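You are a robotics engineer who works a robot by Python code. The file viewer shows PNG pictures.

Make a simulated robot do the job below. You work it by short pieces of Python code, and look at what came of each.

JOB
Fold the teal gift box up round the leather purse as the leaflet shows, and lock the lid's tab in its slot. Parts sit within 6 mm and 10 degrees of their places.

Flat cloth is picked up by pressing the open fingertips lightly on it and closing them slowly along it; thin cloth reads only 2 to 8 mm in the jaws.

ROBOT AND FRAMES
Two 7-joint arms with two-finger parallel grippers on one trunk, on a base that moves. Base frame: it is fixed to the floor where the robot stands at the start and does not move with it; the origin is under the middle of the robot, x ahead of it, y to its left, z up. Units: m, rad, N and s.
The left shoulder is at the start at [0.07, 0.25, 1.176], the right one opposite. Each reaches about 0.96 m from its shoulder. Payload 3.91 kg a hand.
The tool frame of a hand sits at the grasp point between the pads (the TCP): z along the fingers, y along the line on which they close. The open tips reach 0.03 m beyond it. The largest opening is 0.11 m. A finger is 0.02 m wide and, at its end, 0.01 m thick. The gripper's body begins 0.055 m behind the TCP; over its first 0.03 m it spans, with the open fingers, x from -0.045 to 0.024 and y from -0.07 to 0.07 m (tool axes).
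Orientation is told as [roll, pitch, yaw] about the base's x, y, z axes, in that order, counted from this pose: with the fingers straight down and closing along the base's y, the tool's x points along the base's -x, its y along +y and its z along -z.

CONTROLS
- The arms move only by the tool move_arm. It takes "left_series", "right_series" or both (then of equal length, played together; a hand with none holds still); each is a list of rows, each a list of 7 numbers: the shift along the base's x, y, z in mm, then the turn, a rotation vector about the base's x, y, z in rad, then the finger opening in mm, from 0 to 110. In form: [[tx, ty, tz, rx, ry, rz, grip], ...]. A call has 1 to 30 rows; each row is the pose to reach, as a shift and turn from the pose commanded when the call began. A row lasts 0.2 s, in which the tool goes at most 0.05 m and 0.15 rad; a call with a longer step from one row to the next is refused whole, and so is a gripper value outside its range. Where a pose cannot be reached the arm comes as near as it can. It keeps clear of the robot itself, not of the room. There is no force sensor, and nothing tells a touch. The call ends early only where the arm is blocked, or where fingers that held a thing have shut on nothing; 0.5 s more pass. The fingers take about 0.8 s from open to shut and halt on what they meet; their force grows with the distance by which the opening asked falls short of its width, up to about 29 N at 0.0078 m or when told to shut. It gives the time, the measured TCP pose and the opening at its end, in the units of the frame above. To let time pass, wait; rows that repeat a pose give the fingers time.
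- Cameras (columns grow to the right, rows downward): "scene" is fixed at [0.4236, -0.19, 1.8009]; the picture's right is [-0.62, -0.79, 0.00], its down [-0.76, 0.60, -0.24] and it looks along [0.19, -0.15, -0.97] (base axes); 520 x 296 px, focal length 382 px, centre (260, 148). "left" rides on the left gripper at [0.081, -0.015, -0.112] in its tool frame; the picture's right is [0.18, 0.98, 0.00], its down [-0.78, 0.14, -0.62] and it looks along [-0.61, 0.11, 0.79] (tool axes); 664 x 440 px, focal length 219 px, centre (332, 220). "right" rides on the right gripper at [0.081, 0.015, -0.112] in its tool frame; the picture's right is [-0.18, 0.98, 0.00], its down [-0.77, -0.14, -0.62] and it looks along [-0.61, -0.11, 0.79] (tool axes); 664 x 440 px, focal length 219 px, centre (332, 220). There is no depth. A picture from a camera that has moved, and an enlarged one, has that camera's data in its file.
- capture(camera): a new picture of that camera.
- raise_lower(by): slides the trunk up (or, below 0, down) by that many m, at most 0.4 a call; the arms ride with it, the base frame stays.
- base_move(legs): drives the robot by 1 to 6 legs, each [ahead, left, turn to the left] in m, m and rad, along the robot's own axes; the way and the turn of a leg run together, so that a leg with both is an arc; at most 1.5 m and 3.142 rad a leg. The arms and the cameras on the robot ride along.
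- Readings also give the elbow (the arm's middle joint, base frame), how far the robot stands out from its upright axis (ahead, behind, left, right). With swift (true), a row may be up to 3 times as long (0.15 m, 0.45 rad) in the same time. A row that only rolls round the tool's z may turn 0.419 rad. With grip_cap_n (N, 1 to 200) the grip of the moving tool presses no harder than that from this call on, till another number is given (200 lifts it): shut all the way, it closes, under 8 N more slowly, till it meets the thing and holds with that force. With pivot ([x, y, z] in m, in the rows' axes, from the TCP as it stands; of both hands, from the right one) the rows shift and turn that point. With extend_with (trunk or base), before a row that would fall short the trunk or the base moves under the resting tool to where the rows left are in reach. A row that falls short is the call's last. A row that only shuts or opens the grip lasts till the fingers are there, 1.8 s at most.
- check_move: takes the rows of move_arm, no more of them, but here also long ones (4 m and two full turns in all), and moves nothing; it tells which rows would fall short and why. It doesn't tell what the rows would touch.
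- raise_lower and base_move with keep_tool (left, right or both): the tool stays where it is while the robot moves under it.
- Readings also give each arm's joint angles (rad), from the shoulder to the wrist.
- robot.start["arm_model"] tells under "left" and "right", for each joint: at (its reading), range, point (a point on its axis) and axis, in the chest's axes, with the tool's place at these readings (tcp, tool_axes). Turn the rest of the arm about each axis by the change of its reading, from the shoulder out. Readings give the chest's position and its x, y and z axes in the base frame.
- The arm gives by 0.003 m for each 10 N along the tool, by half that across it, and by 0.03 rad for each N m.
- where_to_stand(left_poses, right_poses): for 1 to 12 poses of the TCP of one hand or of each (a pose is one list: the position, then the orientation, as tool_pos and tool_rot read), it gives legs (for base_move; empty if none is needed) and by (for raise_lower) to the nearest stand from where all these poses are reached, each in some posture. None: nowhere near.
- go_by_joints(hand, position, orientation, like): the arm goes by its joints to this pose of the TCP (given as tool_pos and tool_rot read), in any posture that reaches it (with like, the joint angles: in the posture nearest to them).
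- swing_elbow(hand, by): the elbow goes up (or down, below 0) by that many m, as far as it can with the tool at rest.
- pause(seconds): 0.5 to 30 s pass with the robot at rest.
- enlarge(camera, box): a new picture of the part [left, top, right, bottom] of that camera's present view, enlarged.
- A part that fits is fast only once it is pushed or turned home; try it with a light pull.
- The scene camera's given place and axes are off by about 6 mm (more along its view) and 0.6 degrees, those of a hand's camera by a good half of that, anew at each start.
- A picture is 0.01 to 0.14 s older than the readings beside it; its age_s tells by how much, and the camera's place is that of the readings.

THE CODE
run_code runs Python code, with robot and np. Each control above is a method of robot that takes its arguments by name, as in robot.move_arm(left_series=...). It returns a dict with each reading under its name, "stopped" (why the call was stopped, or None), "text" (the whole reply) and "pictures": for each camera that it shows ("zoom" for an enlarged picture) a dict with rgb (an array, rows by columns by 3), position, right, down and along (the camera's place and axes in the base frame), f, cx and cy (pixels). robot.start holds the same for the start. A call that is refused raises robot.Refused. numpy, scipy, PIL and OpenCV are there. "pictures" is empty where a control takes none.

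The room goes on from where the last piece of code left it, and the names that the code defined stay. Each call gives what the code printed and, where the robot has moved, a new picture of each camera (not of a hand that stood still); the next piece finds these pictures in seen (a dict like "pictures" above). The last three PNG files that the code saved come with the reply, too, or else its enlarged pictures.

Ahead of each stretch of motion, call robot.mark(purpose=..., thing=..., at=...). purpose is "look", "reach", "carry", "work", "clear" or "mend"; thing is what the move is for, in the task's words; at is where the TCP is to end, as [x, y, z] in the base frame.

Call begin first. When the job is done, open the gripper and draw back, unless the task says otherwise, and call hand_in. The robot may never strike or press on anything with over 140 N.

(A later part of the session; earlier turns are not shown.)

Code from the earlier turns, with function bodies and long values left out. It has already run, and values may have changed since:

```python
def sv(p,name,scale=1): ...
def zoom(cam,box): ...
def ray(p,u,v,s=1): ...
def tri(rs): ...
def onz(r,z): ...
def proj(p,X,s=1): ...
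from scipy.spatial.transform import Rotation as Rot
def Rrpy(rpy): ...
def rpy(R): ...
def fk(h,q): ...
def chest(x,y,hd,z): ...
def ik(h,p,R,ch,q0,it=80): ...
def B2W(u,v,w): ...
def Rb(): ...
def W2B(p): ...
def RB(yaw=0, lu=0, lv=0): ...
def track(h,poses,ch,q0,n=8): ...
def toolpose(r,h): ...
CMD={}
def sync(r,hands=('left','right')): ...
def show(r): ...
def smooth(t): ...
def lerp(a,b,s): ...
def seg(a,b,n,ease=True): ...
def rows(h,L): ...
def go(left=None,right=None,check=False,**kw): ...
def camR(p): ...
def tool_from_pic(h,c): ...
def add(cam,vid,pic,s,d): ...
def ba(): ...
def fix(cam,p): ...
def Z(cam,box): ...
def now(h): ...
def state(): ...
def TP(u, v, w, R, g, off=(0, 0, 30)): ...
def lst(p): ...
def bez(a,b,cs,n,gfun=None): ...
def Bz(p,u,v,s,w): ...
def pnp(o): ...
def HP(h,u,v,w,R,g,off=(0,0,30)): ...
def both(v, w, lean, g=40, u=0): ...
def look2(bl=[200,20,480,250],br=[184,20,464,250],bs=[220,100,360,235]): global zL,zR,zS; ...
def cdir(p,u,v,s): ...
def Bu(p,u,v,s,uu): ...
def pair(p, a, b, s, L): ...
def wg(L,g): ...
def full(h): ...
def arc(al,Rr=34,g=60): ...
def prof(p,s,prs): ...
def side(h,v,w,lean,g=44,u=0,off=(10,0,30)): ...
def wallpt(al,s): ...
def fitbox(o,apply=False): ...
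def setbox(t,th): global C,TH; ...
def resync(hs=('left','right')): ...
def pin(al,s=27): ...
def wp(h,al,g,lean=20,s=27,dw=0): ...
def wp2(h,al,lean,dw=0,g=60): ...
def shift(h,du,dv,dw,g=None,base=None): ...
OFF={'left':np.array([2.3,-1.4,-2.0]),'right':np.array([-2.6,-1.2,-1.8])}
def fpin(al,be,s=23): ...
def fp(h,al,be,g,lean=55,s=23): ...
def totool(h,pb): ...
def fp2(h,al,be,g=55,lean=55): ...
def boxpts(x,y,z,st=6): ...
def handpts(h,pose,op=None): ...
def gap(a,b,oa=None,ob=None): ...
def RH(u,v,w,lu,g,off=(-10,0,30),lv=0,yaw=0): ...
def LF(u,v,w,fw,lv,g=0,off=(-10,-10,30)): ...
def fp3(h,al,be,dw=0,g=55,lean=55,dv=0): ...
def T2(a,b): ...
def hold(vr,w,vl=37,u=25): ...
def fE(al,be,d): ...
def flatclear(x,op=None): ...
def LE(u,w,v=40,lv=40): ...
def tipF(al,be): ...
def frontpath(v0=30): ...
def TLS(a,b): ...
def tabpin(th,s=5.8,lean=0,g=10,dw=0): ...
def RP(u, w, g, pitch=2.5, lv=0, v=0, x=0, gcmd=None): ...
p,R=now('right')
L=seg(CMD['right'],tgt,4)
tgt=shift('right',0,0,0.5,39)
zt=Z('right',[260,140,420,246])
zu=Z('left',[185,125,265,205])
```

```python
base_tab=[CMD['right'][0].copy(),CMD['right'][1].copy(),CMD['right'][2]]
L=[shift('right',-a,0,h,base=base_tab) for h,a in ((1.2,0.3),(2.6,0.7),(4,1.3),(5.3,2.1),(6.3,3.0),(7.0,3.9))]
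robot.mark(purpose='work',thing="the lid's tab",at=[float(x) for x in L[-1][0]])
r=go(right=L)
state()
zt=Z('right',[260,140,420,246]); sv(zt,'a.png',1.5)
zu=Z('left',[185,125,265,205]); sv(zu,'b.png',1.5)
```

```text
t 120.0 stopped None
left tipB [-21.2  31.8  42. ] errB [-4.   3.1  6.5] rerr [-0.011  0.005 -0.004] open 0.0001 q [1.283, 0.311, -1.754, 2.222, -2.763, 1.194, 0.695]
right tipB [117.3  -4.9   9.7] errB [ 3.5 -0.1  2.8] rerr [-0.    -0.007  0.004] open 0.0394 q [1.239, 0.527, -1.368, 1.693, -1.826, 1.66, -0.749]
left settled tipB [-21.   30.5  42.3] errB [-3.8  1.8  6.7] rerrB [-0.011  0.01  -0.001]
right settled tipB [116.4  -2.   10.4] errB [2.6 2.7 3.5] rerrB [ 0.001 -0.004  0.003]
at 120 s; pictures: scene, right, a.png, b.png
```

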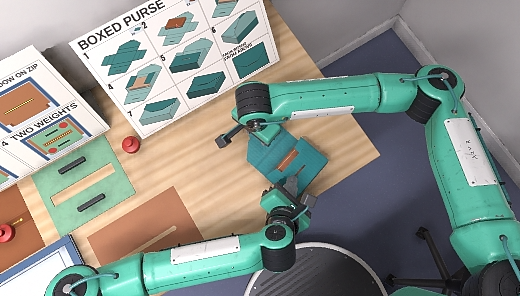

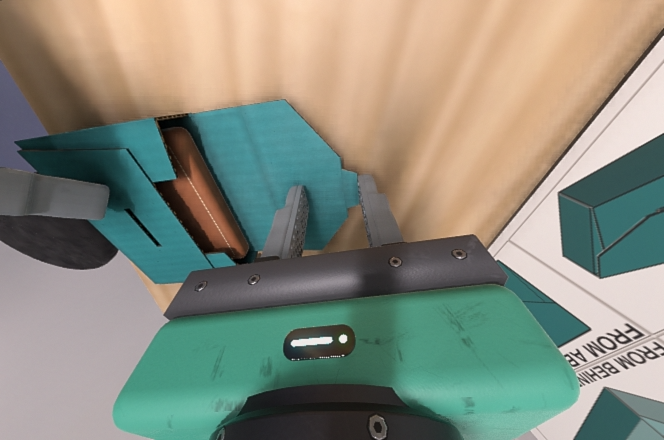

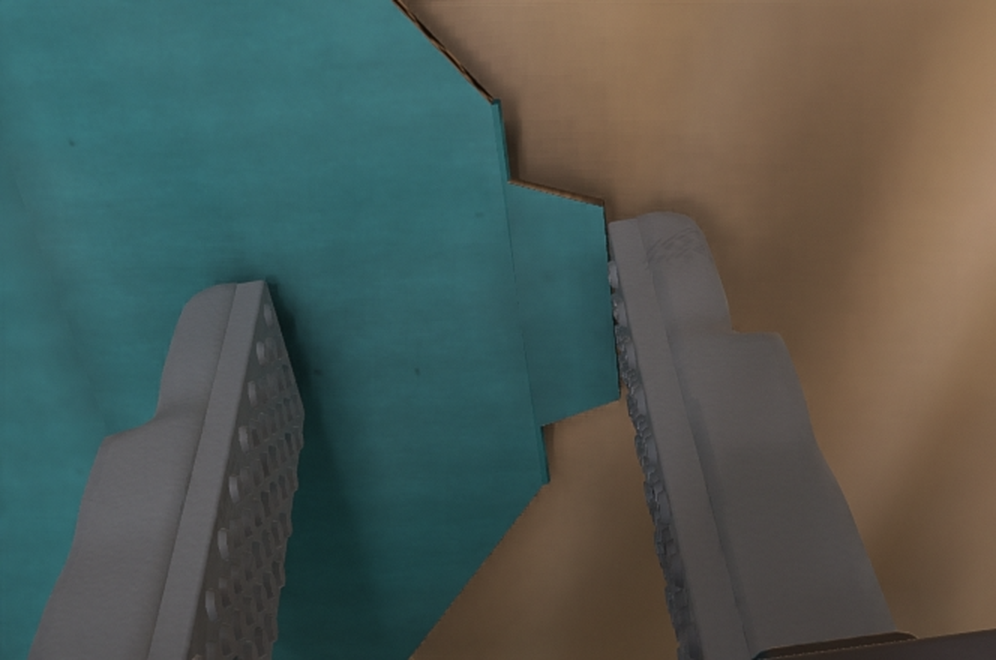

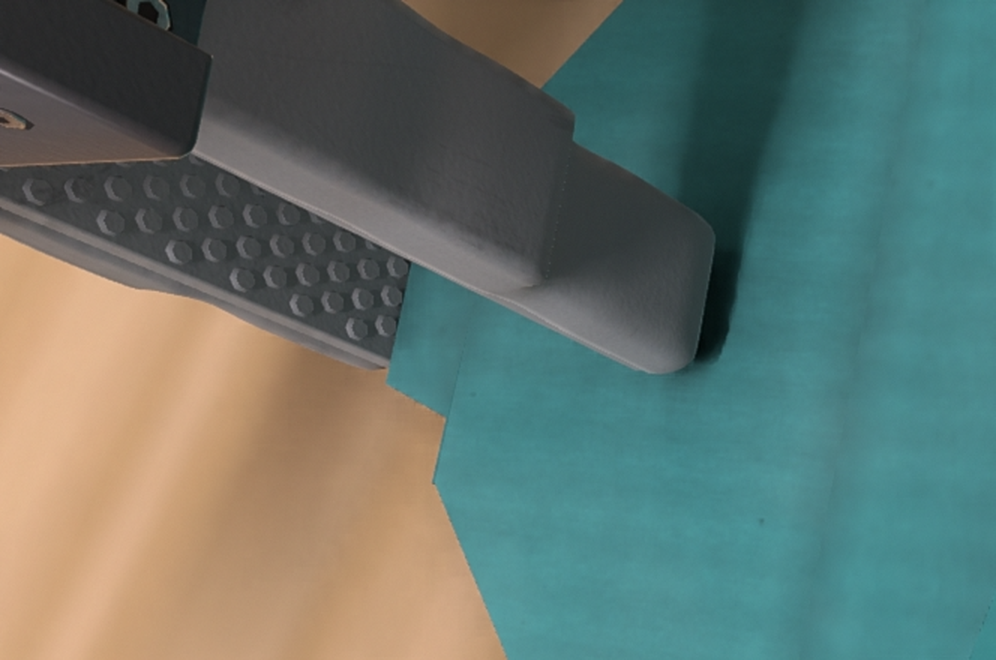

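```python
def PJ(p,u,v,w,s=1.5):
    X=B2W(u,v,w)-np.array(p['position']); z=X@np.array(p['along'])
    return (np.array([p['cx']+p['f']*(X@np.array(p['right']))/z,p['cy']+p['f']*(X@np.array(p['down']))/z])*s).round(1)
for pic in (zu,zt):
    o=PJ(pic,136,8,9); print(o,'du',PJ(pic,137,8,9)-o,'dv',PJ(pic,136,9,9)-o,'dw',PJ(pic,136,8,10)-o)
def TT(a,b,pa=None,pb=None,s=1.5):
    x,e=tri([ray(pa or zu,*a,s),ray(pb or zt,*b,s)]); return W2B(x).round(1),np.round(e,4)
print('tab tip L',TT((387,382),(603,207)))
print('tab root L',TT((444,418),(510,182)))
print('lid corner L',TT((434,484),(498,102)))
z1=Z('right',[330,155,390,215]); sv(z1,'a.png',1.5)
z2=Z('left',[200,150,240,190]); sv(z2,'b.png',1.5)
z3=Z('left',[190,60,410,260]); sv(z3,'c.png',1.5)
```

```text
[413.5 389.2] du [-5.6 -0.1] dv [-1.3  7. ] dw [-5.8 -2.4]
[599.2 218.8] du [ 8.6 -1.3] dv [-1.  -7.8] dw [0.5 3.9]
tab tip L (array([136.8,   9.4,  12. ]), array([1.3, 1.3]))
tab root L (array([126.7,  13.9,  11.1]), array([1.2, 1.2]))
lid corner L (array([126.9,  23.1,  10.6]), array([1.3, 1.3]))
at 120 s; pictures: a.png, b.png, c.png
```

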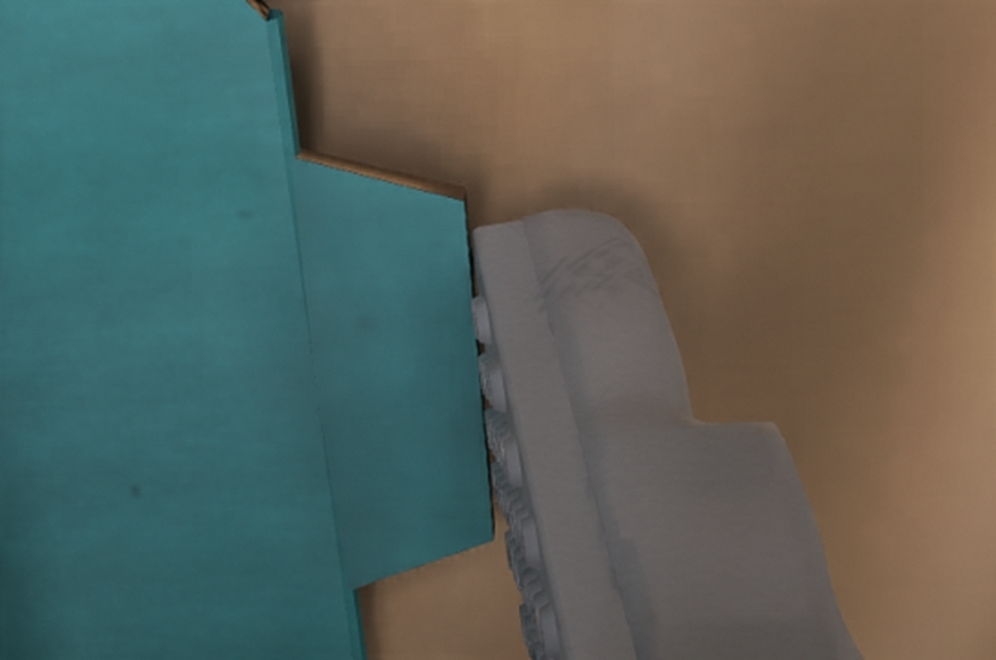

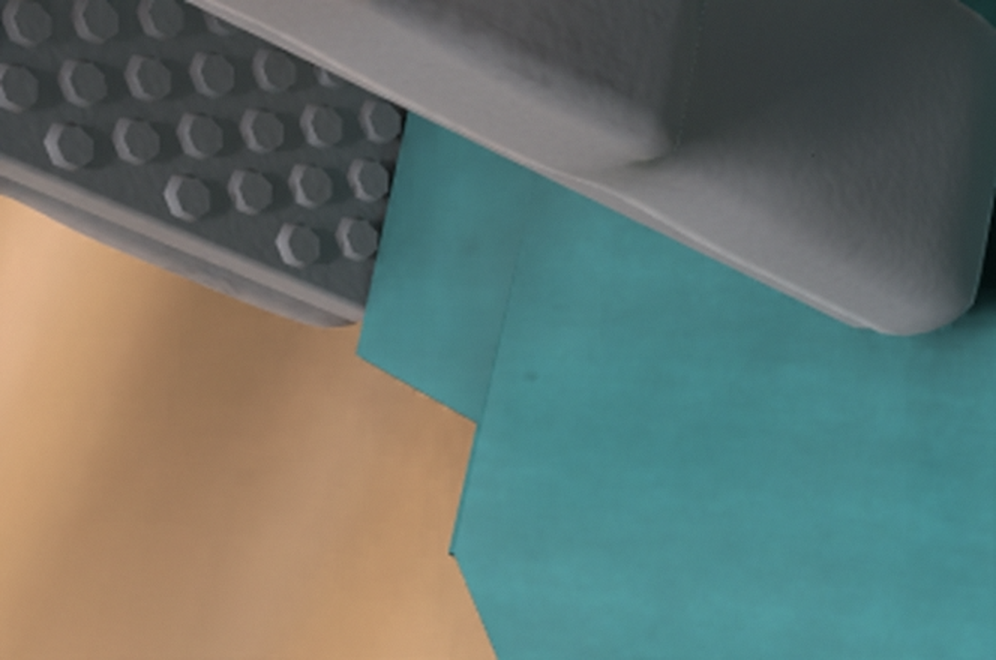

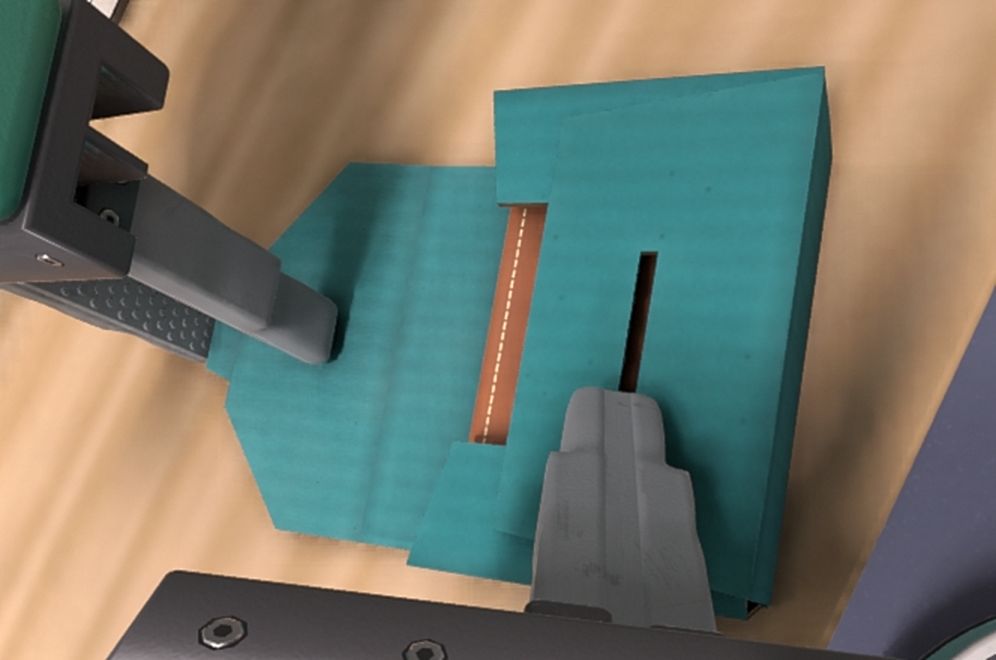

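```python
def piv(base,off,dpitch,du,dw,g=None,dv=0):
    P0=base[0]+base[1]@np.array(off)/1000
    Rn=Rot.from_rotvec(Rb()[:,1]*np.radians(dpitch)).as_matrix()@base[1]
    P1=P0+Rb()@np.array([du,dv,dw])/1000
    return [P1-Rn@np.array(off)/1000,Rn,base[2] if g is None else g]
b2=[CMD['right'][0].copy(),CMD['right'][1].copy(),CMD['right'][2]]
L=[piv(b2,(0,19.7,30),dp,-a,dh) for dp,a,dh in ((-2.5,0,-.4),(-5,.2,-.8),(-6.5,.7,-1.1),(-8,1.6,-1.4),(-9.2,2.8,-1.5),(-10.2,4,-1.5),(-11,5,-1.5),(-11.5,5.5,-1.5))]
for x in (b2,L[-1]): print([W2B(x[0]+x[1]@np.array(o)/1000).round(1) for o in ((0,19.7,30),(0,-28,30))])
print(gap(CMD['left'],L[-1],0,39))
robot.mark(purpose='work',thing="the lid's tab",at=[float(x) for x in L[-1][0]])
r=go(right=L)
state()
zt=Z('right',[260,140,420,246]); sv(zt,'a.png',1.5)
zu=Z('left',[185,125,265,205]); sv(zu,'b.png',1.5)
```

```text
[array([133.3,  -4.9,   6. ]), array([85.7, -4.5,  8.1])]
[array([127.8,  -4.9,   4.5]), array([80.7, -4.5, -2.9])]
(44.6, [24.0, 20.0, 74.0])
t 122.0 stopped None
left tipB [-21.3  32.   42. ] errB [-4.   3.4  6.5] rerr [-0.011  0.005 -0.003] open 0.0001 q [1.283, 0.311, -1.754, 2.22, -2.763, 1.194, 0.695]
right tipB [111.   -3.4   6.3] errB [2.6 1.4 4.8] rerr [-0.002 -0.003  0.005] open 0.0378 q [1.203, 0.609, -1.375, 1.859, -1.995, 1.534, -0.672]
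left settled tipB [-21.2  30.6  42.3] errB [-3.9  1.9  6.7] rerrB [-0.01   0.009 -0.001]
right settled tipB [111.   -2.2   7. ] errB [2.5 2.6 5.5] rerrB [-0.003 -0.004  0.004]
at 122 s; pictures: scene, right, a.png, b.png
```

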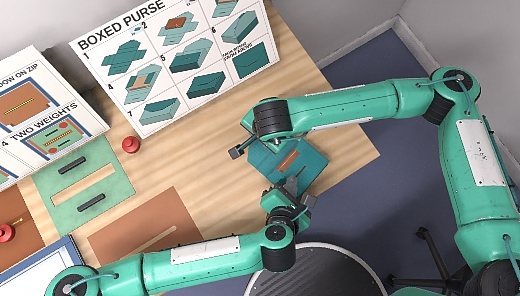

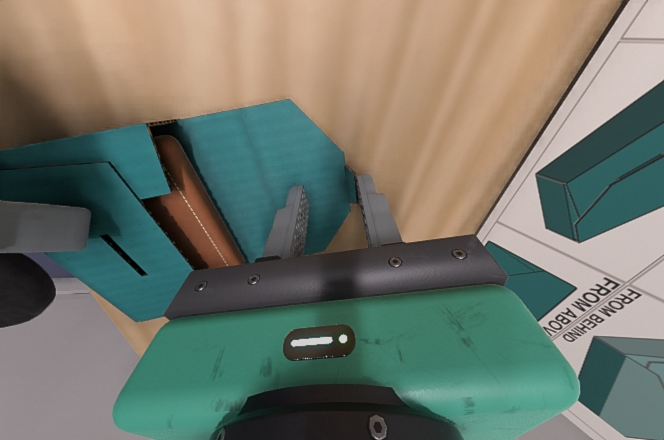

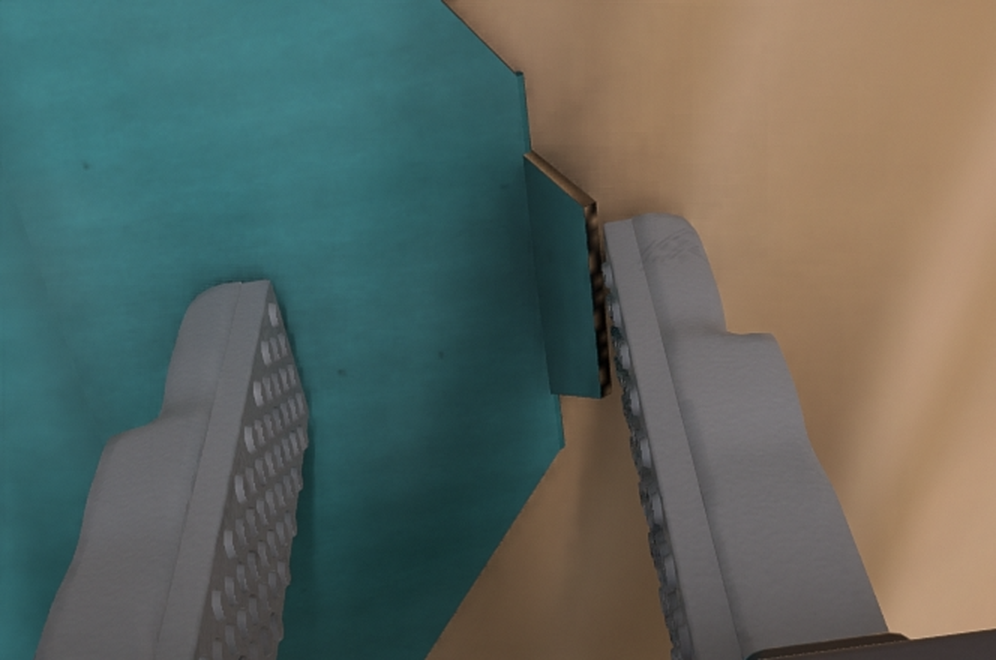

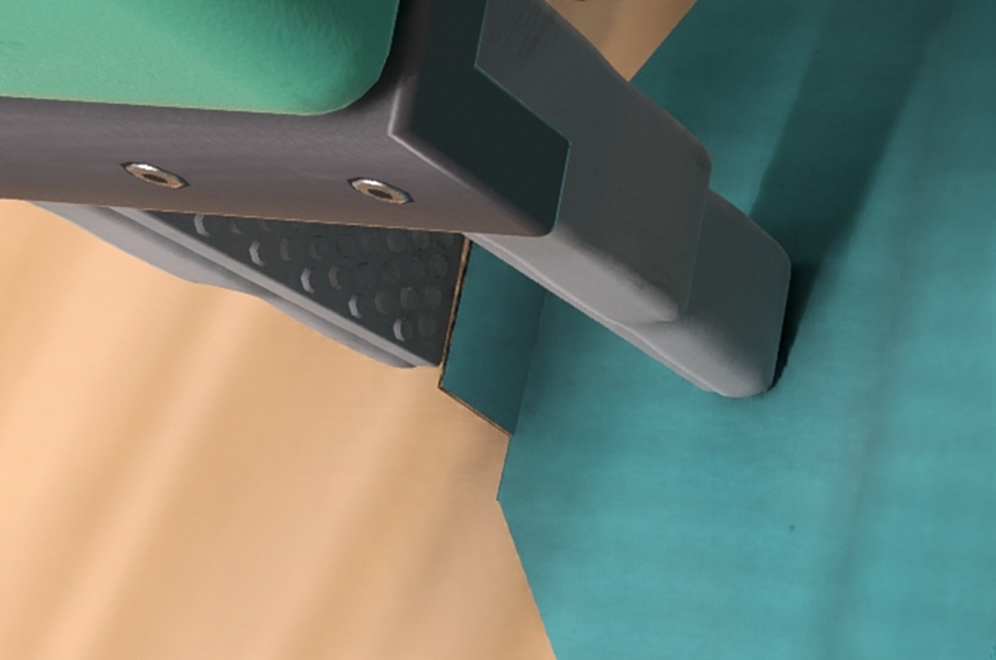

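```python
a,_=TT((444,388),(584,209)); b,_=TT((510,433),(524,157)); c,_=TT((497,499),(519,73))
print(a,b,c,np.degrees(np.arctan2(a[2]-b[2],a[0]-b[0])))
print('outer corner',TT((439,386),(597,202)),'pad corner',TT((439,367),(605,222)))
p,R=now('right')
for off in ((10,18.9,30),(-10,18.9,30),(10,-18.9,30),(0,-25,30),(0,-28,30)):
    print(off,W2B(p+R@np.array(off)/1000).round(1), W2B(CMD['right'][0]+CMD['right'][1]@np.array(off)/1000).round(1))
```

```text
[129.   9.  10.] [124.3  12.9   1.9] [125.4  22.4   1. ] 59.87568200163878
outer corner (array([130.9,   8.6,   9. ]), array([1., 1.])) pad corner (array([131.5,   5.9,   9. ]), array([1., 1.]))
(10, 18.9, 30) [129.7   7.8  10. ] [127.1   5.1   4.4]
(-10, 18.9, 30) [129.6 -12.2  10.1] [126.9 -14.9   4.4]
(10, -18.9, 30) [92.4  7.9  4. ] [89.8  5.4 -1.5]
(0, -25, 30) [86.3 -2.   3. ] [83.7 -4.5 -2.5]
(0, -28, 30) [83.4 -2.   2.5] [80.7 -4.5 -2.9]
at 122 s; pictures: none, as the robot has not moved
```

```python
b3=[CMD['right'][0].copy(),CMD['right'][1].copy(),CMD['right'][2]]
def TA(a,b,psi,extra=1.0): return piv(b3,(0,18.9,30),9-psi,a-4.4-extra,b-4.9)
L=[TA(3.4,5.6,9,.5),TA(2.2,6.7,9),TA(0.6,7.3,8.5),TA(-1,7.2,8),TA(-2.3,6.4,7.3),TA(-3.4,5.3,6.6),TA(-4.45,4.3,6)]
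robot.mark(purpose='work',thing="the lid's tab",at=[float(x) for x in L[-1][0]])
r=go(right=L,grip_cap_n=20)
state()
zt=Z('right',[260,140,420,246]); sv(zt,'a.png',1.5)
zu=Z('left',[185,125,265,205]); sv(zu,'b.png',1.5)
```

```text
t 123.8 stopped None
left tipB [-20.9  31.9  42.1] errB [-3.8  3.2  6.5] rerr [-0.011  0.003 -0.002] open 0.0001 q [1.283, 0.311, -1.754, 2.22, -2.763, 1.194, 0.695]
right tipB [99.4 -1.3  5.4] errB [1.1 3.4 3.5] rerr [-0.     0.003  0.001] open 0.0382 q [1.204, 0.606, -1.375, 1.854, -1.948, 1.571, -0.672]
left settled tipB [-20.8  30.4  42.3] errB [-3.6  1.8  6.7] rerrB [-0.011  0.008 -0.   ]
right settled tipB [100.1  -2.1   4.5] errB [1.8 2.6 2.6] rerrB [-0.002  0.001  0.002]
at 124 s; pictures: scene, right, a.png, b.png
```

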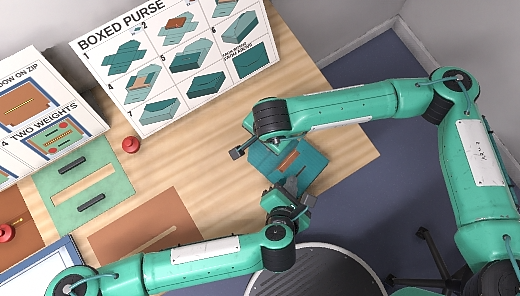

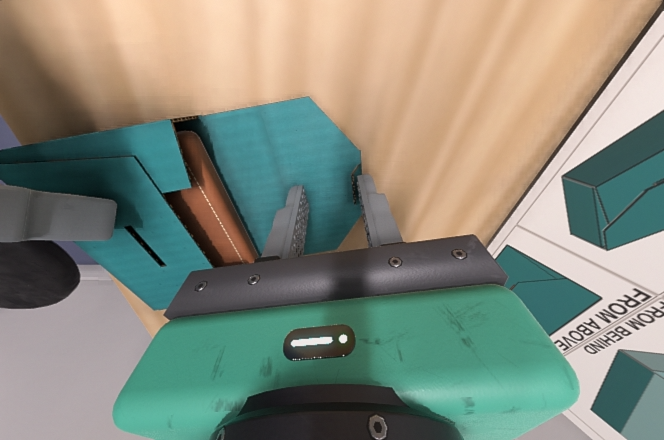

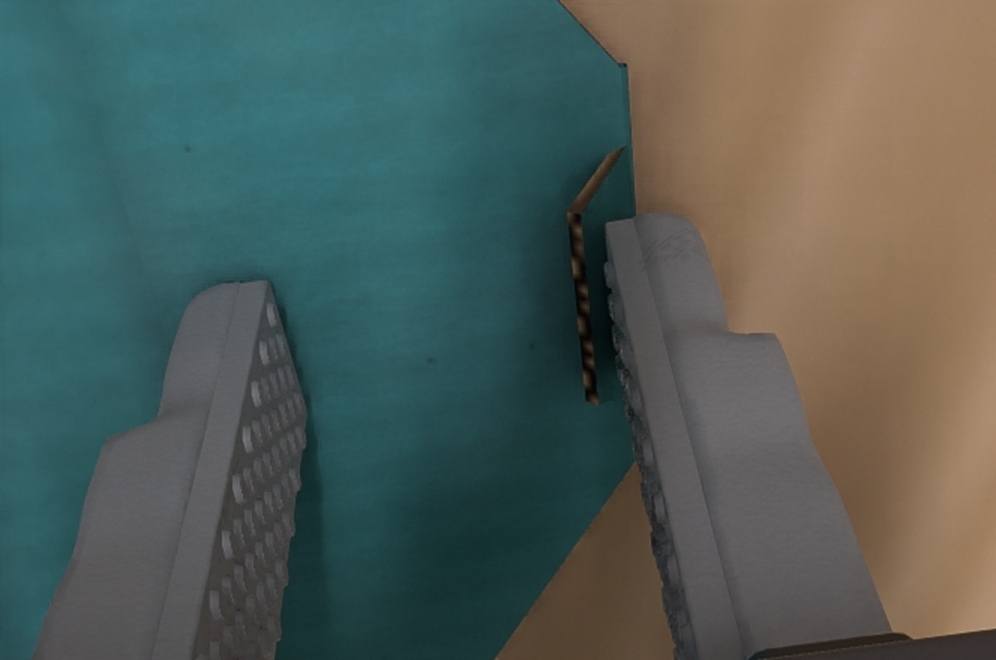

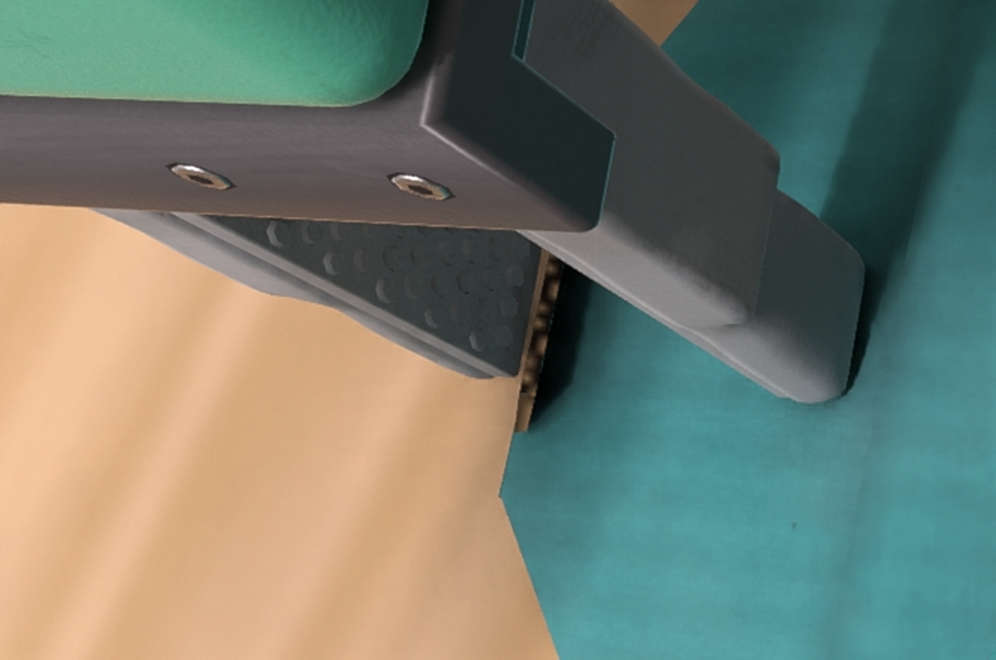

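```python
L=[TA(-6.2,3.0,4.3,0),TA(-6.8,1.6,2.8,0),TA(-7.1,0.0,1.5,0),TA(-7.1,-1.6,0.7,0)]
robot.mark(purpose='work',thing="the lid's tab",at=[float(x) for x in L[-1][0]])
r=go(right=L)
state()
zt=Z('right',[260,140,420,246]); sv(zt,'a.png',1.5)
zu=Z('left',[185,125,265,205]); sv(zu,'b.png',1.5)
z3=Z('right',[0,100,260,320]); sv(z3,'c.png',1.5)
```

```text
t 124.9 stopped None
left tipB [-20.9  31.9  42.2] errB [-3.8  3.2  6.6] rerr [-0.011  0.003 -0.002] open 0.0001 q [1.283, 0.311, -1.754, 2.22, -2.765, 1.194, 0.695]
right tipB [98.6 -3.9  2.9] errB [1.9 0.8 5.2] rerr [-0.    -0.004  0.006] open 0.0383 q [1.211, 0.578, -1.377, 1.796, -1.88, 1.618, -0.703]
left settled tipB [-20.4  32.3  42.5] errB [-3.2  3.6  6.9] rerrB [-0.009  0.007  0.   ]
right settled tipB [96.5 -2.3  2.9] errB [-0.2  2.4  5.3] rerrB [-0.001 -0.002  0.006]
at 125 s; pictures: scene, right, a.png, b.png, c.png
```

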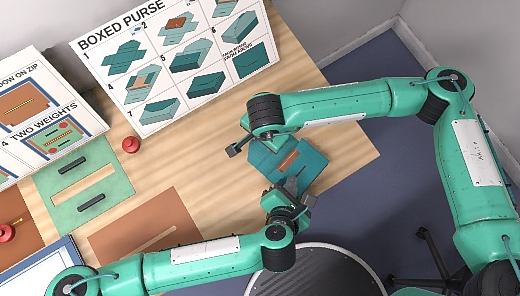

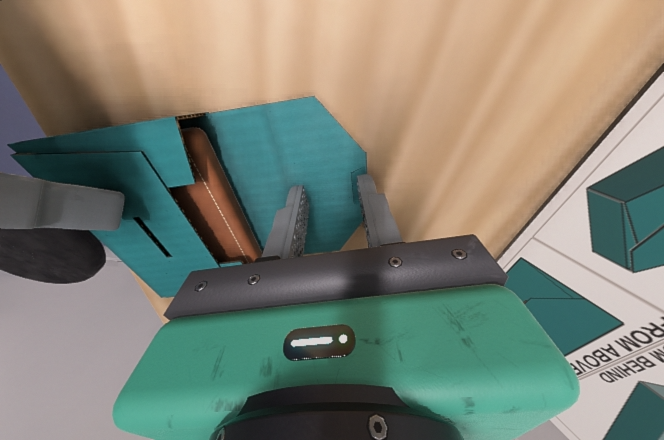

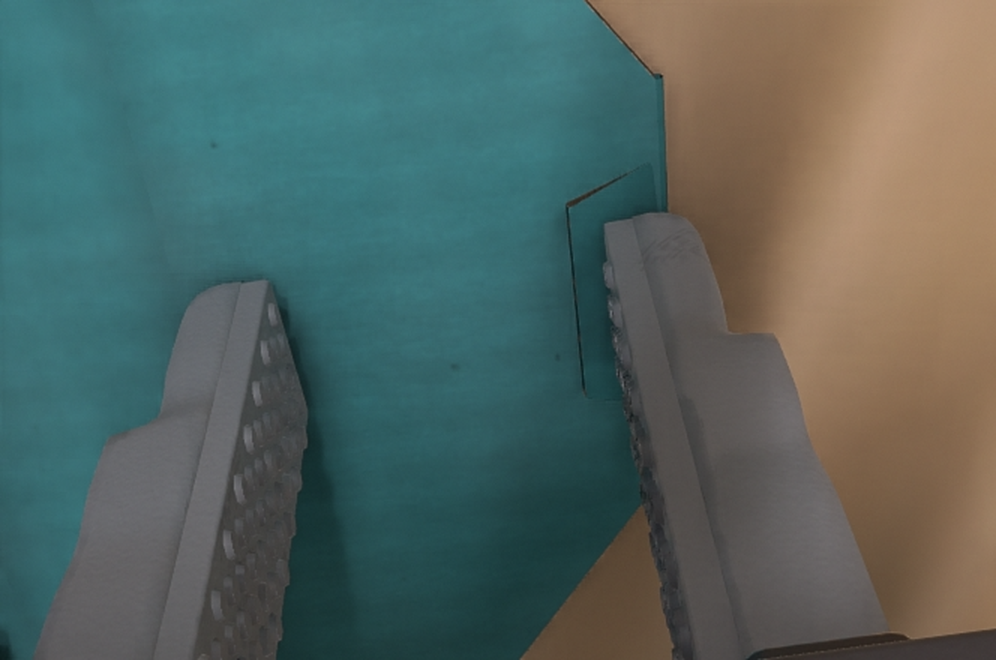

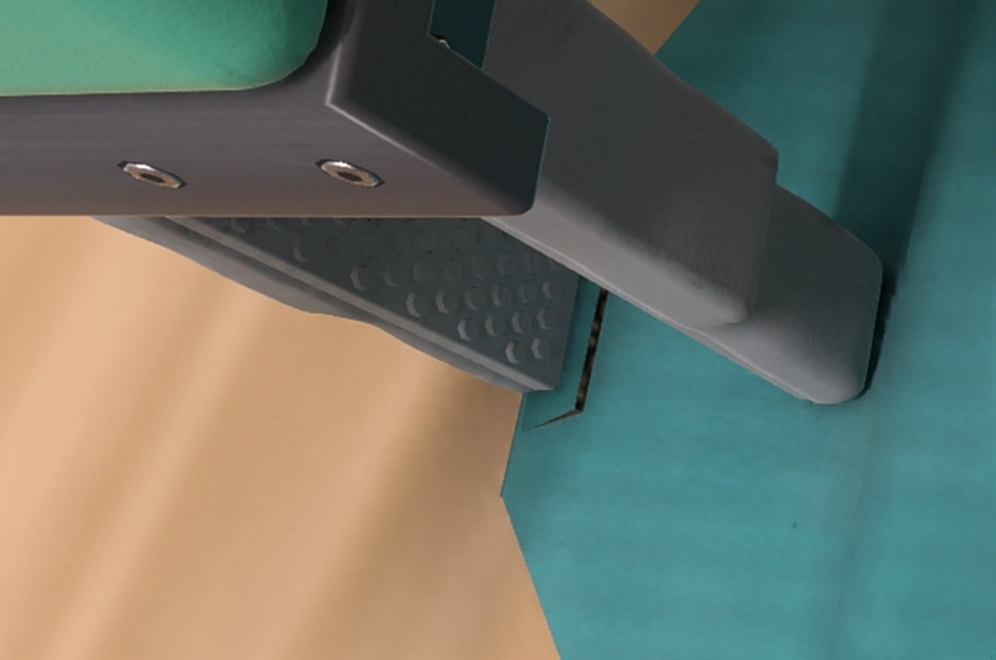

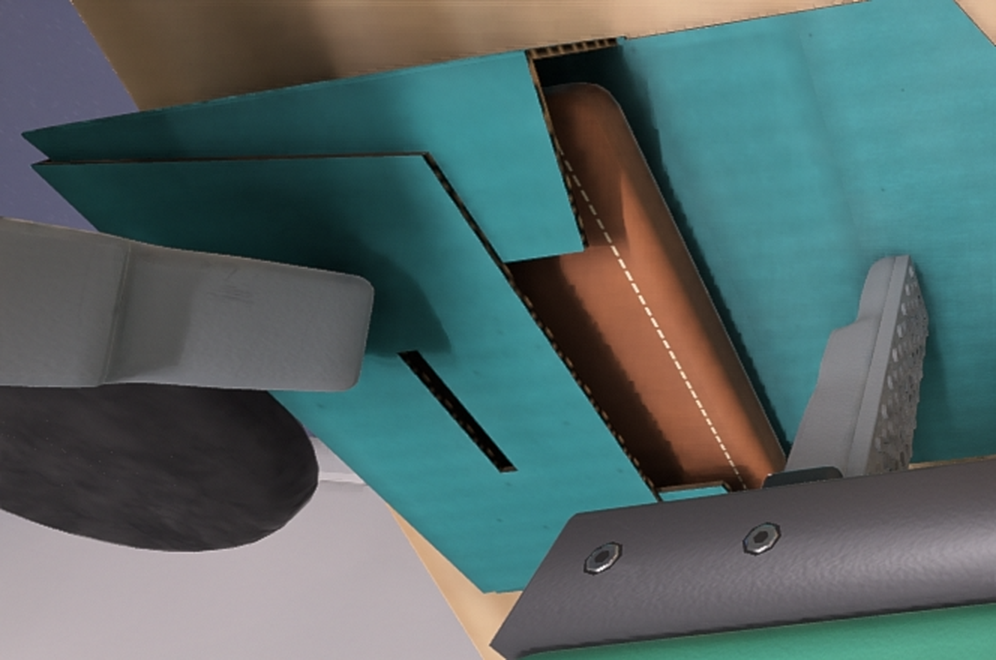

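```python
z4=Z('left',[190,60,410,260]); sv(z4,'a.png',1.5)
z5=Z('scene',[235,115,345,215]); sv(z5,'b.png',1.5)
p,R=now('left')
for off in ((-10,-10,30),(-10,10,30),(10,-10,30),(10,10,30)):
    print(off,W2B(p+R@np.array(off)/1000).round(1))
```

```text
(-10, -10, 30) [-8.5 39.6 40.4]
(-10, 10, 30) [-26.7  39.6  32. ]
(10, -10, 30) [-14.2  25.1  52.9]
(10, 10, 30) [-32.3  25.   44.6]
at 125 s; pictures: a.png, b.png
```

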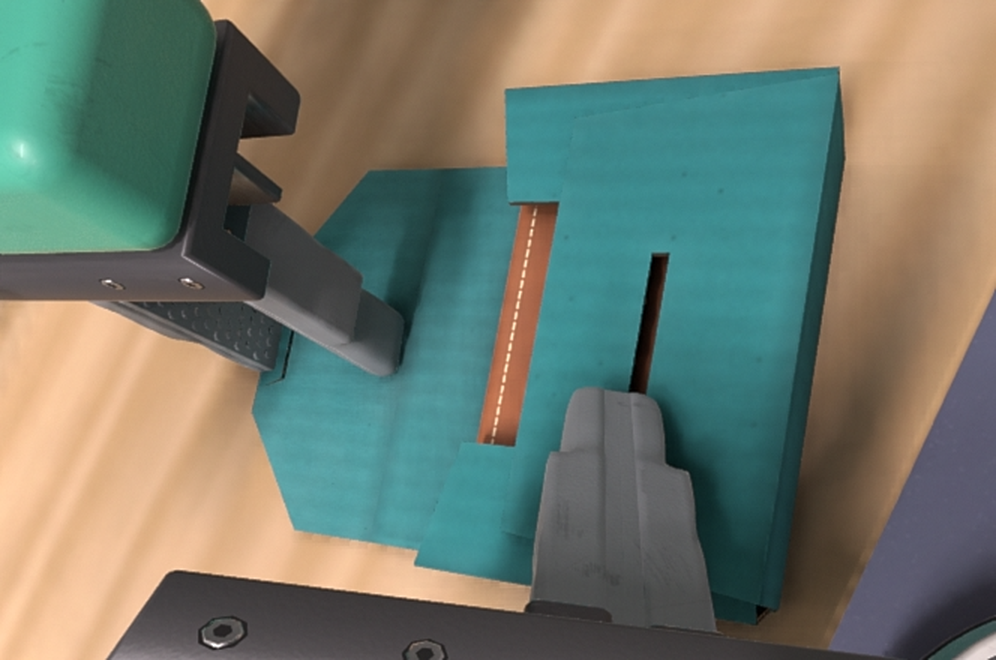

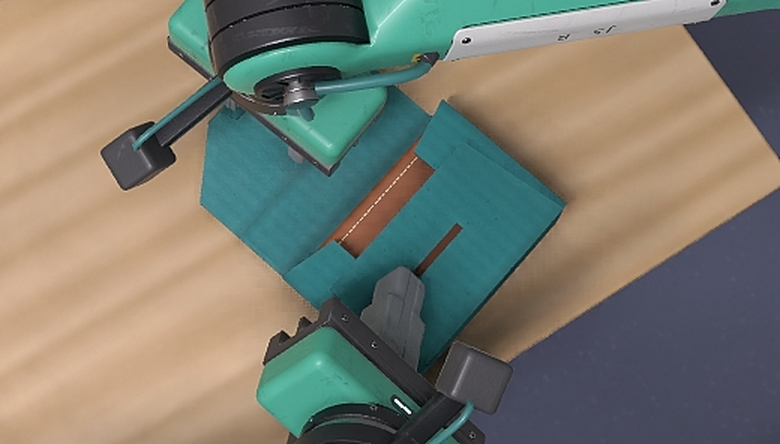

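```python
print('left cam')
for nm,px,w in (('lid shoulder R',(369,171),1.9),('lid shoulder L',(294,530),1.9),('lid end L',(252,413),1.9),('sideR back out',(506,89),32.5),('sideR back in',(509,204),33),('sideL back in',(463,443),33),('sideL back out',(414,566),32.5),('front R',(839,68),34.5),('front L',(777,608),34.5),('front R base',(846,156),0.5),('slot R back',(652,254),34.8),('slot R front',(669,254),34.8),('slot back',(629,391),34.8),('slot front',(647,393),34.8),('flap tip R',(575,117),34.8),('flap tip L',(502,534),34.8)):
    print(nm,Bz(z4,*px,1.5,w))
print('right cam')
for nm,px,w in (('sideL back out',(527,51),32.5),('sideL back in',(582,252),33),('sideL base back',(620,38),1),('flap tip L',(427,154),34.8),('slot L front',(398,353),34.8),('slot L back',(417,351),34.8),('slot R front',(499,472),34.8),('slot R back',(518,470),34.8),('front L',(32,165),34.5),('sideL front',(22,133),32.5),('front R',(485,592),34.5)):
    print(nm,Bz(z3,*px,1.5,w))
print('tri')
for nm,a,b in (('sideL back out',(414,566),(527,51)),('sideL back in',(463,443),(582,252)),('flap tip L',(502,534),(427,154)),('slot R back',(652,254),(518,470)),('slot R front',(669,254),(499,472)),('front L',(777,608),(32,165)),('front R',(839,68),(485,592))):
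    print(nm,TT(a,b,z4,z3))
```

```text
left cam
lid shoulder R [ 94.1 -65.9   1.9]
lid shoulder L [99.3 61.8  1.9]
lid end L [125.8  22.7   1.9]
sideR back out [ 26.6 -66.2  32.5]
sideR back in [ 19.9 -31.2  33. ]
sideL back in [22.9 35.7 33. ]
sideL back out [32.2 69.4 32.5]
front R [-63.2 -60.4  34.5]
front L [-61.9  68.8  34.5]
front R base [-65.3 -60.4   0.5]
slot R back [-22.9 -14.7  34.8]
slot R front [-27.2 -14.5  34.8]
slot back [-21.5  20.7  34.8]
slot front [-26.1  21.   34.8]
flap tip R [  3.2 -53.9  34.8]
flap tip L [ 7.  58.8 34.8]
right cam
sideL back out [32.4 69.6 32.5]
sideL back in [21.5 35.3 33. ]
sideL base back [31.4 65.4  1. ]
flap tip L [ 7.5 58.1 34.8]
slot L front [-27.4  21.7  34.8]
slot L back [-23.2  21.4  34.8]
slot R front [-29.4 -14.7  34.8]
slot R back [-24.5 -15.   34.8]
front L [-59.5  68.8  34.5]
sideL front [-58.4  73.5  32.5]
front R [-64.4 -58.7  34.5]
tri
sideL back out (array([32.3, 69.5, 32.3]), array([0.1, 0.1]))
sideL back in (array([22.3, 35.8, 34. ]), array([0.1, 0.1]))
flap tip L (array([ 7.2, 58.4, 34.5]), array([0.4, 0.4]))
slot R back (array([-23.2, -14.1,  35.9]), array([0., 0.]))
slot R front (array([-27.7, -13.7,  36.2]), array([0.1, 0.1]))
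front L (array([-61.7,  68.7,  33. ]), array([0., 0.]))
front R (array([-63.5, -58.6,  35.5]), array([0.8, 0.8]))
at 125 s; pictures: none, as the robot has not moved
```

```python
setbox((-15.3,2.5),np.radians(-2.3))
bl=[CMD['left'][0].copy(),CMD['left'][1].copy(),CMD['left'][2]]
offc=np.array([-6,6,26])/1000
Pc=bl[0]+bl[1]@offc
Rn=RB(90,-33,45); rv=Rot.from_matrix(Rn@bl[1].T).as_rotvec()
def LS(s,dw):
    R=Rot.from_rotvec(rv*s).as_matrix()@bl[1]
    return [Pc+Rb()@np.array([-2.5*s-0.8*min(1,4*s),17*s,dw])/1000-R@offc,R,0]
L=[LS(0.02,2.0),LS(0.1,3.2),LS(0.3,3.3),LS(0.55,3.3),LS(0.8,3.3),LS(0.97,3.1),LS(1,1.8),LS(1,0.8)]
print(np.degrees(np.linalg.norm(rv)))
ck=robot.check_move(left_series=rows('left',L)); print(ck['text'])
if 'short' not in ck['text']:
    robot.mark(purpose='work',thing='front flap (hold it down, clear of the lid)',at=[float(x) for x in L[-1][0]])
    r=go(left=L); state()
    z4=Z('left',[190,60,410,260]); sv(z4,'a.png',1.5)
    z3=Z('right',[0,100,260,320]); sv(z3,'c.png',1.5)
    p,R=now('left')
    for off in ((-10,-10,30),(-10,10,30),(10,-10,30),(10,10,30)):
        print(off,W2B(p+R@np.array(off)/1000).round(1))
```

```text
8.816936247668458
left hand would fall short: row 5, 6, 7, 8 (row 5: joint 5 at its end (1 is at the shoulder); short by 0.003 m and 0.017 rad; another posture of the arm reaches the last pose; with extend_with the robot looks for a place from which the rows are in reach)
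at 125 s; pictures: scene
```

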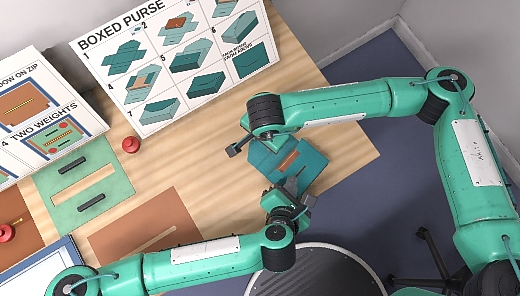

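```python
def clear(pose):
    out=[]
    for off in ((-10,-10,30),(10,-10,30),(10,10,30)):
        q=W2B(pose[0]+pose[1]@np.array(off)/1000)+np.array([-2.3,1.8,5.5])
        rr=np.hypot(46.3-q[0],q[2]-36.7); uu=46.3-rr
        out.append(round(max(-(0.8*(uu+11.1)-0.6*(q[1]-25.8)),-11.1-uu),1))
    return out
for yaw,fw,lv in ((92.3,25,43),(92.3,28,43),(92.3,28,48),(92.3,25,52),(85,28,45),(100,28,45),(85,31,45),(100,31,45),(92,30,50)):
    Rn=RB(yaw,-fw,lv); rv=Rot.from_matrix(Rn@bl[1].T).as_rotvec()
    L=[LS(0.02,2.0),LS(0.1,3.2),LS(0.3,3.3),LS(0.55,3.3),LS(0.8,3.3),LS(0.97,3.1),LS(1,1.8),LS(1,0.8)]
    print(yaw,fw,lv,clear(L[-1]),robot.check_move(left_series=rows('left',L))['text'][:110])
print(robot.start['arm_model']['left'].keys() if isinstance(robot.start['arm_model']['left'],dict) else '')
```

```text
92.3 25 43 [np.float64(4.7), np.float64(1.8), np.float64(14.5)] every row is in reach
92.3 28 43 [np.float64(4.8), np.float64(2.5), np.float64(14.7)] every row is in reach
92.3 28 48 [np.float64(4.5), np.float64(3.6), np.float64(15.7)] every row is in reach
92.3 25 52 [np.float64(4.1), np.float64(3.7), np.float64(16.3)] every row is in reach
85 28 45 [np.float64(4.1), np.float64(4.1), np.float64(16.5)] every row is in reach
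100 28 45 [np.float64(5.4), np.float64(1.9), np.float64(13.7)] every row is in reach
85 31 45 [np.float64(4.4), np.float64(4.8), np.float64(16.7)] left hand would fall short: row 6, 7, 8 (row 6: joint 5 at its end (1 is at the shoulder); short by 0.003 m an
100 31 45 [np.float64(5.5), np.float64(2.7), np.float64(13.9)] left hand would fall short: row 7, 8 (row 7: joint 5 at its end (1 is at the shoulder); short by 0.004 m and 0
92 30 50 [np.float64(4.4), np.float64(4.6), np.float64(16.4)] left hand would fall short: row 5, 6, 7, 8 (row 5: joint 5 at its end (1 is at the shoulder); short by 0.005 m
dict_keys(['at', 'range', 'point', 'axis', 'slides', 'tcp', 'tool_axes'])
at 125 s; pictures: scene
```

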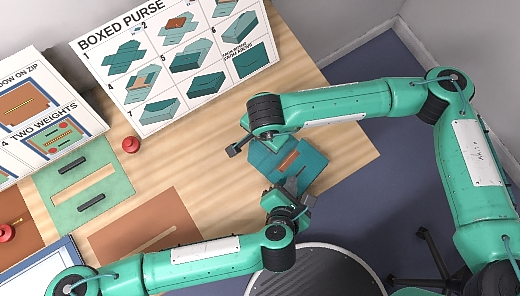

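```python
Rn=RB(87,-27.5,47); rv=Rot.from_matrix(Rn@bl[1].T).as_rotvec()
L=[LS(0.02,2.0),LS(0.1,3.2),LS(0.3,3.3),LS(0.55,3.3),LS(0.8,3.3),LS(0.99,3.1),LS(1.04,1.8),LS(1.03,0.8)]
ck=robot.check_move(left_series=rows('left',L)); print(ck['text'],clear(L[-1]))
if 'short' not in ck['text']:
    robot.mark(purpose='work',thing='front flap (hold it down, clear of the lid)',at=[float(x) for x in L[-1][0]])
    r=go(left=L); state()
    z4=Z('left',[190,60,410,260]); sv(z4,'a.png',1.5)
    z3=Z('right',[0,100,260,320]); sv(z3,'c.png',1.5)
    p,R=now('left')
    for off in ((-10,-10,30),(-10,10,30),(10,-10,30),(10,10,30)):
        print(off,W2B(p+R@np.array(off)/1000).round(1))
```

```text
every row is in reach [np.float64(4.5), np.float64(4.5), np.float64(16.9)]
t 126.9 stopped None
left tipB [-11.1  44.3  43.9] errB [-3.8  1.   6.7] rerr [-0.013  0.002 -0.001] open 0.0001 q [0.906, 0.412, -1.463, 2.274, -2.866, 1.194, 0.241]
right tipB [113.8  -1.3   2.8] errB [1.5 1.3 5.1] rerr [ 0.002 -0.004  0.006] open 0.0383 q [1.211, 0.578, -1.377, 1.796, -1.878, 1.618, -0.702]
left settled tipB [-10.7  45.1  44.1] errB [-3.3  1.9  6.9] rerrB [-0.014  0.004 -0.003]
right settled tipB [111.6   0.1   2.9] errB [-0.6  2.9  5.2] rerrB [-0.    -0.002  0.005]
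(-10, -10, 30) [ 1.8 51.5 42.7]
(-10, 10, 30) [-15.6  52.2  32.8]
(10, -10, 30) [-5.9 38.1 55.4]
(10, 10, 30) [-23.3  38.8  45.5]
at 127 s; pictures: scene, left, a.png, c.png
```

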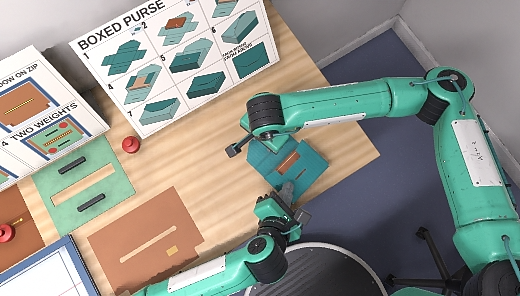

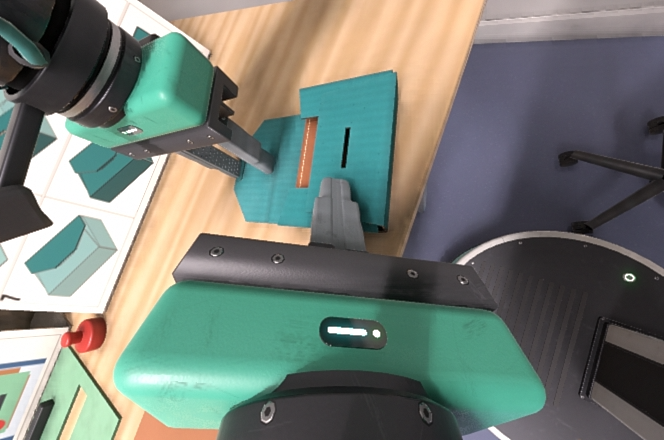

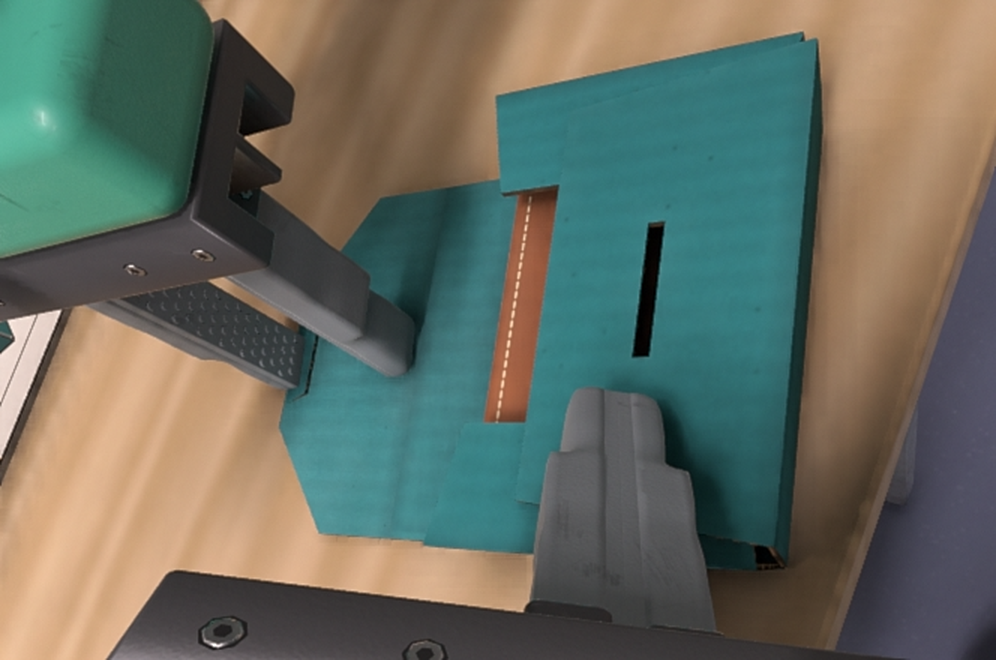

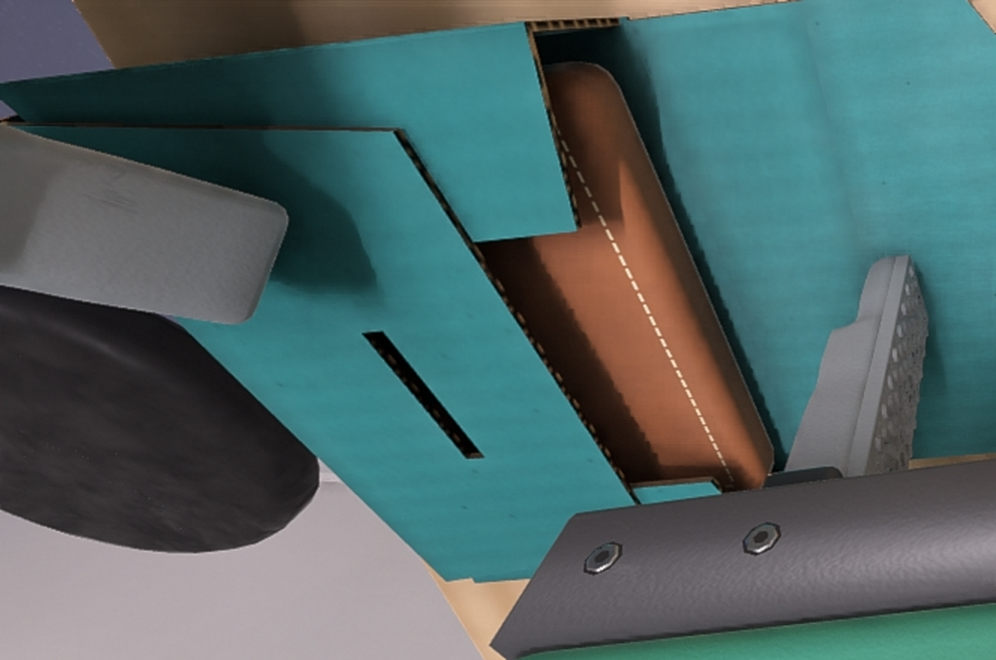

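```python
print('left cam')
for nm,px,w in (('lid shoulder R',(381,198),1.9),('lid shoulder L',(319,534),1.9),('lid end L',(279,427),1.9),('sideR back out',(497,96),32.5),('sideR back in',(501,193),33),('sideR front out',(803,34),32.5),('sideL back in',(463,422),33),('sideL back out',(423,545),32.5),('sideL front out',(752,569),32.5),('front R',(818,39),34.5),('front L',(776,547),34.5),('front R base',(822,135),0.5),('front L base',(787,563),0.5),('slot R back',(648,223),34.8),('slot R front',(665,222),34.8),('slot L back',(632,357),34.8),('slot L front',(649,357),34.8),('flap tip R',(570,112),34.8),('flap tip L',(516,500),34.8)):
    print(nm,Bz(z4,*px,1.5,w))
print('right cam')
for nm,px,w in (('sideL back out',(526,23),32.5),('sideL back in',(576,232),33),('sideL base back',(622,18),1),('flap tip L',(398,130),34.8),('slot L front',(363,333),34.8),('slot L back',(383,331),34.8),('slot R front',(465,459),34.8),('slot R back',(484,457),34.8),('front R',(447,581),34.5)):
    print(nm,Bz(z3,*px,1.5,w))
```

```text
left cam
lid shoulder R [108.3 -65.    1.9]
lid shoulder L [113.5  63.6   1.9]
lid end L [140.5  23.5   1.9]
sideR back out [ 40.2 -66.   32.5]
sideR back in [ 34.3 -32.1  33. ]
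sideR front out [-49.7 -61.3  32.5]
sideL back in [37.9 37.2 33. ]
sideL back out [46.3 71.7 32.5]
sideL front out [-43.1  75.5  32.5]
front R [-53.7 -56.8  34.5]
front L [-48.5  70.8  34.5]
front R base [-51.4 -56.8   0.5]
front L base [-46.   69.3   0.5]
slot R back [-12.7 -13.4  34.8]
slot R front [-17.3 -12.9  34.8]
slot L back [-11.2  23.3  34.8]
slot L front [-15.7  23.7  34.8]
flap tip R [ 13.4 -52.2  34.8]
flap tip L [17.6 59.8 34.8]
right cam
sideL back out [46.9 73.2 32.5]
sideL back in [36.3 38.8 33. ]
sideL base back [46.1 68.6  1. ]
flap tip L [18.2 61.4 34.8]
slot L front [-16.6  24.9  34.8]
slot L back [-12.3  24.7  34.8]
slot R front [-18.8 -11.8  34.8]
slot R back [-14.  -11.9  34.8]
front R [-54.  -55.8  34.5]
at 127 s; pictures: none, as the robot has not moved
```

```python
setbox((-0.7,4.6),np.radians(-2.3))
c=CMD['right']; e0=W2B(c[0]+c[1]@np.array([0,19.15,30])/1000)-OFF['right']; print(e0.round(1))
U=e0[0]+9.0
R_=[c,c,RP(e0[0]+0.6,3.0,39,-0.5,v=0.5),RP(e0[0]+2.8,5.5,39,1,v=0),RP(e0[0]+6,6,39,3,v=-1),RP(U,4.5,39,4.8,v=-1.7),RP(U+0.3,1.7,39,5.5,v=-2),RP(U,-0.5,39,5.5,v=-2)]
R_[2]=lerp(c,R_[2],0.4); R_[2][0]=R_[2][0]+np.array([0,0,0.002])
L_=[shift('left',1.2,0,0),shift('left',2.4,0,0)]
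robot.mark(purpose='reach',thing="the lid's end, behind the tab",at=[float(x) for x in R_[-1][0]])
r=go(left=L_,right=R_); state()
zt=Z('right',[260,140,420,246]); sv(zt,'a.png',1.5)
zu=Z('left',[200,130,280,210]); sv(zu,'b.png',1.5)
z4=Z('left',[190,60,410,260]); sv(z4,'c.png',1.5)
```

```text
[133.6   1.1  -0.8]
t 128.7 stopped None
left tipB [-8.5 40.2 43.8] errB [-2.5  1.9  6.6] rerr [-0.012  0.003 -0.005] open 0.0001 q [0.908, 0.414, -1.461, 2.272, -2.862, 1.19, 0.239]
right tipB [123.4  -2.1   2.9] errB [1.7 2.3 2.9] rerr [-0.003 -0.     0.006] open 0.0383 q [1.227, 0.527, -1.368, 1.681, -1.792, 1.689, -0.681]
left settled tipB [-8.7 39.3 43.4] errB [-2.9  0.9  6.2] rerrB [-0.013  0.005 -0.001]
right settled tipB [122.6  -1.1   2.8] errB [0.9 3.4 2.7] rerrB [-0.005  0.002  0.006]
at 129 s; pictures: scene, right, a.png, b.png, c.png
```

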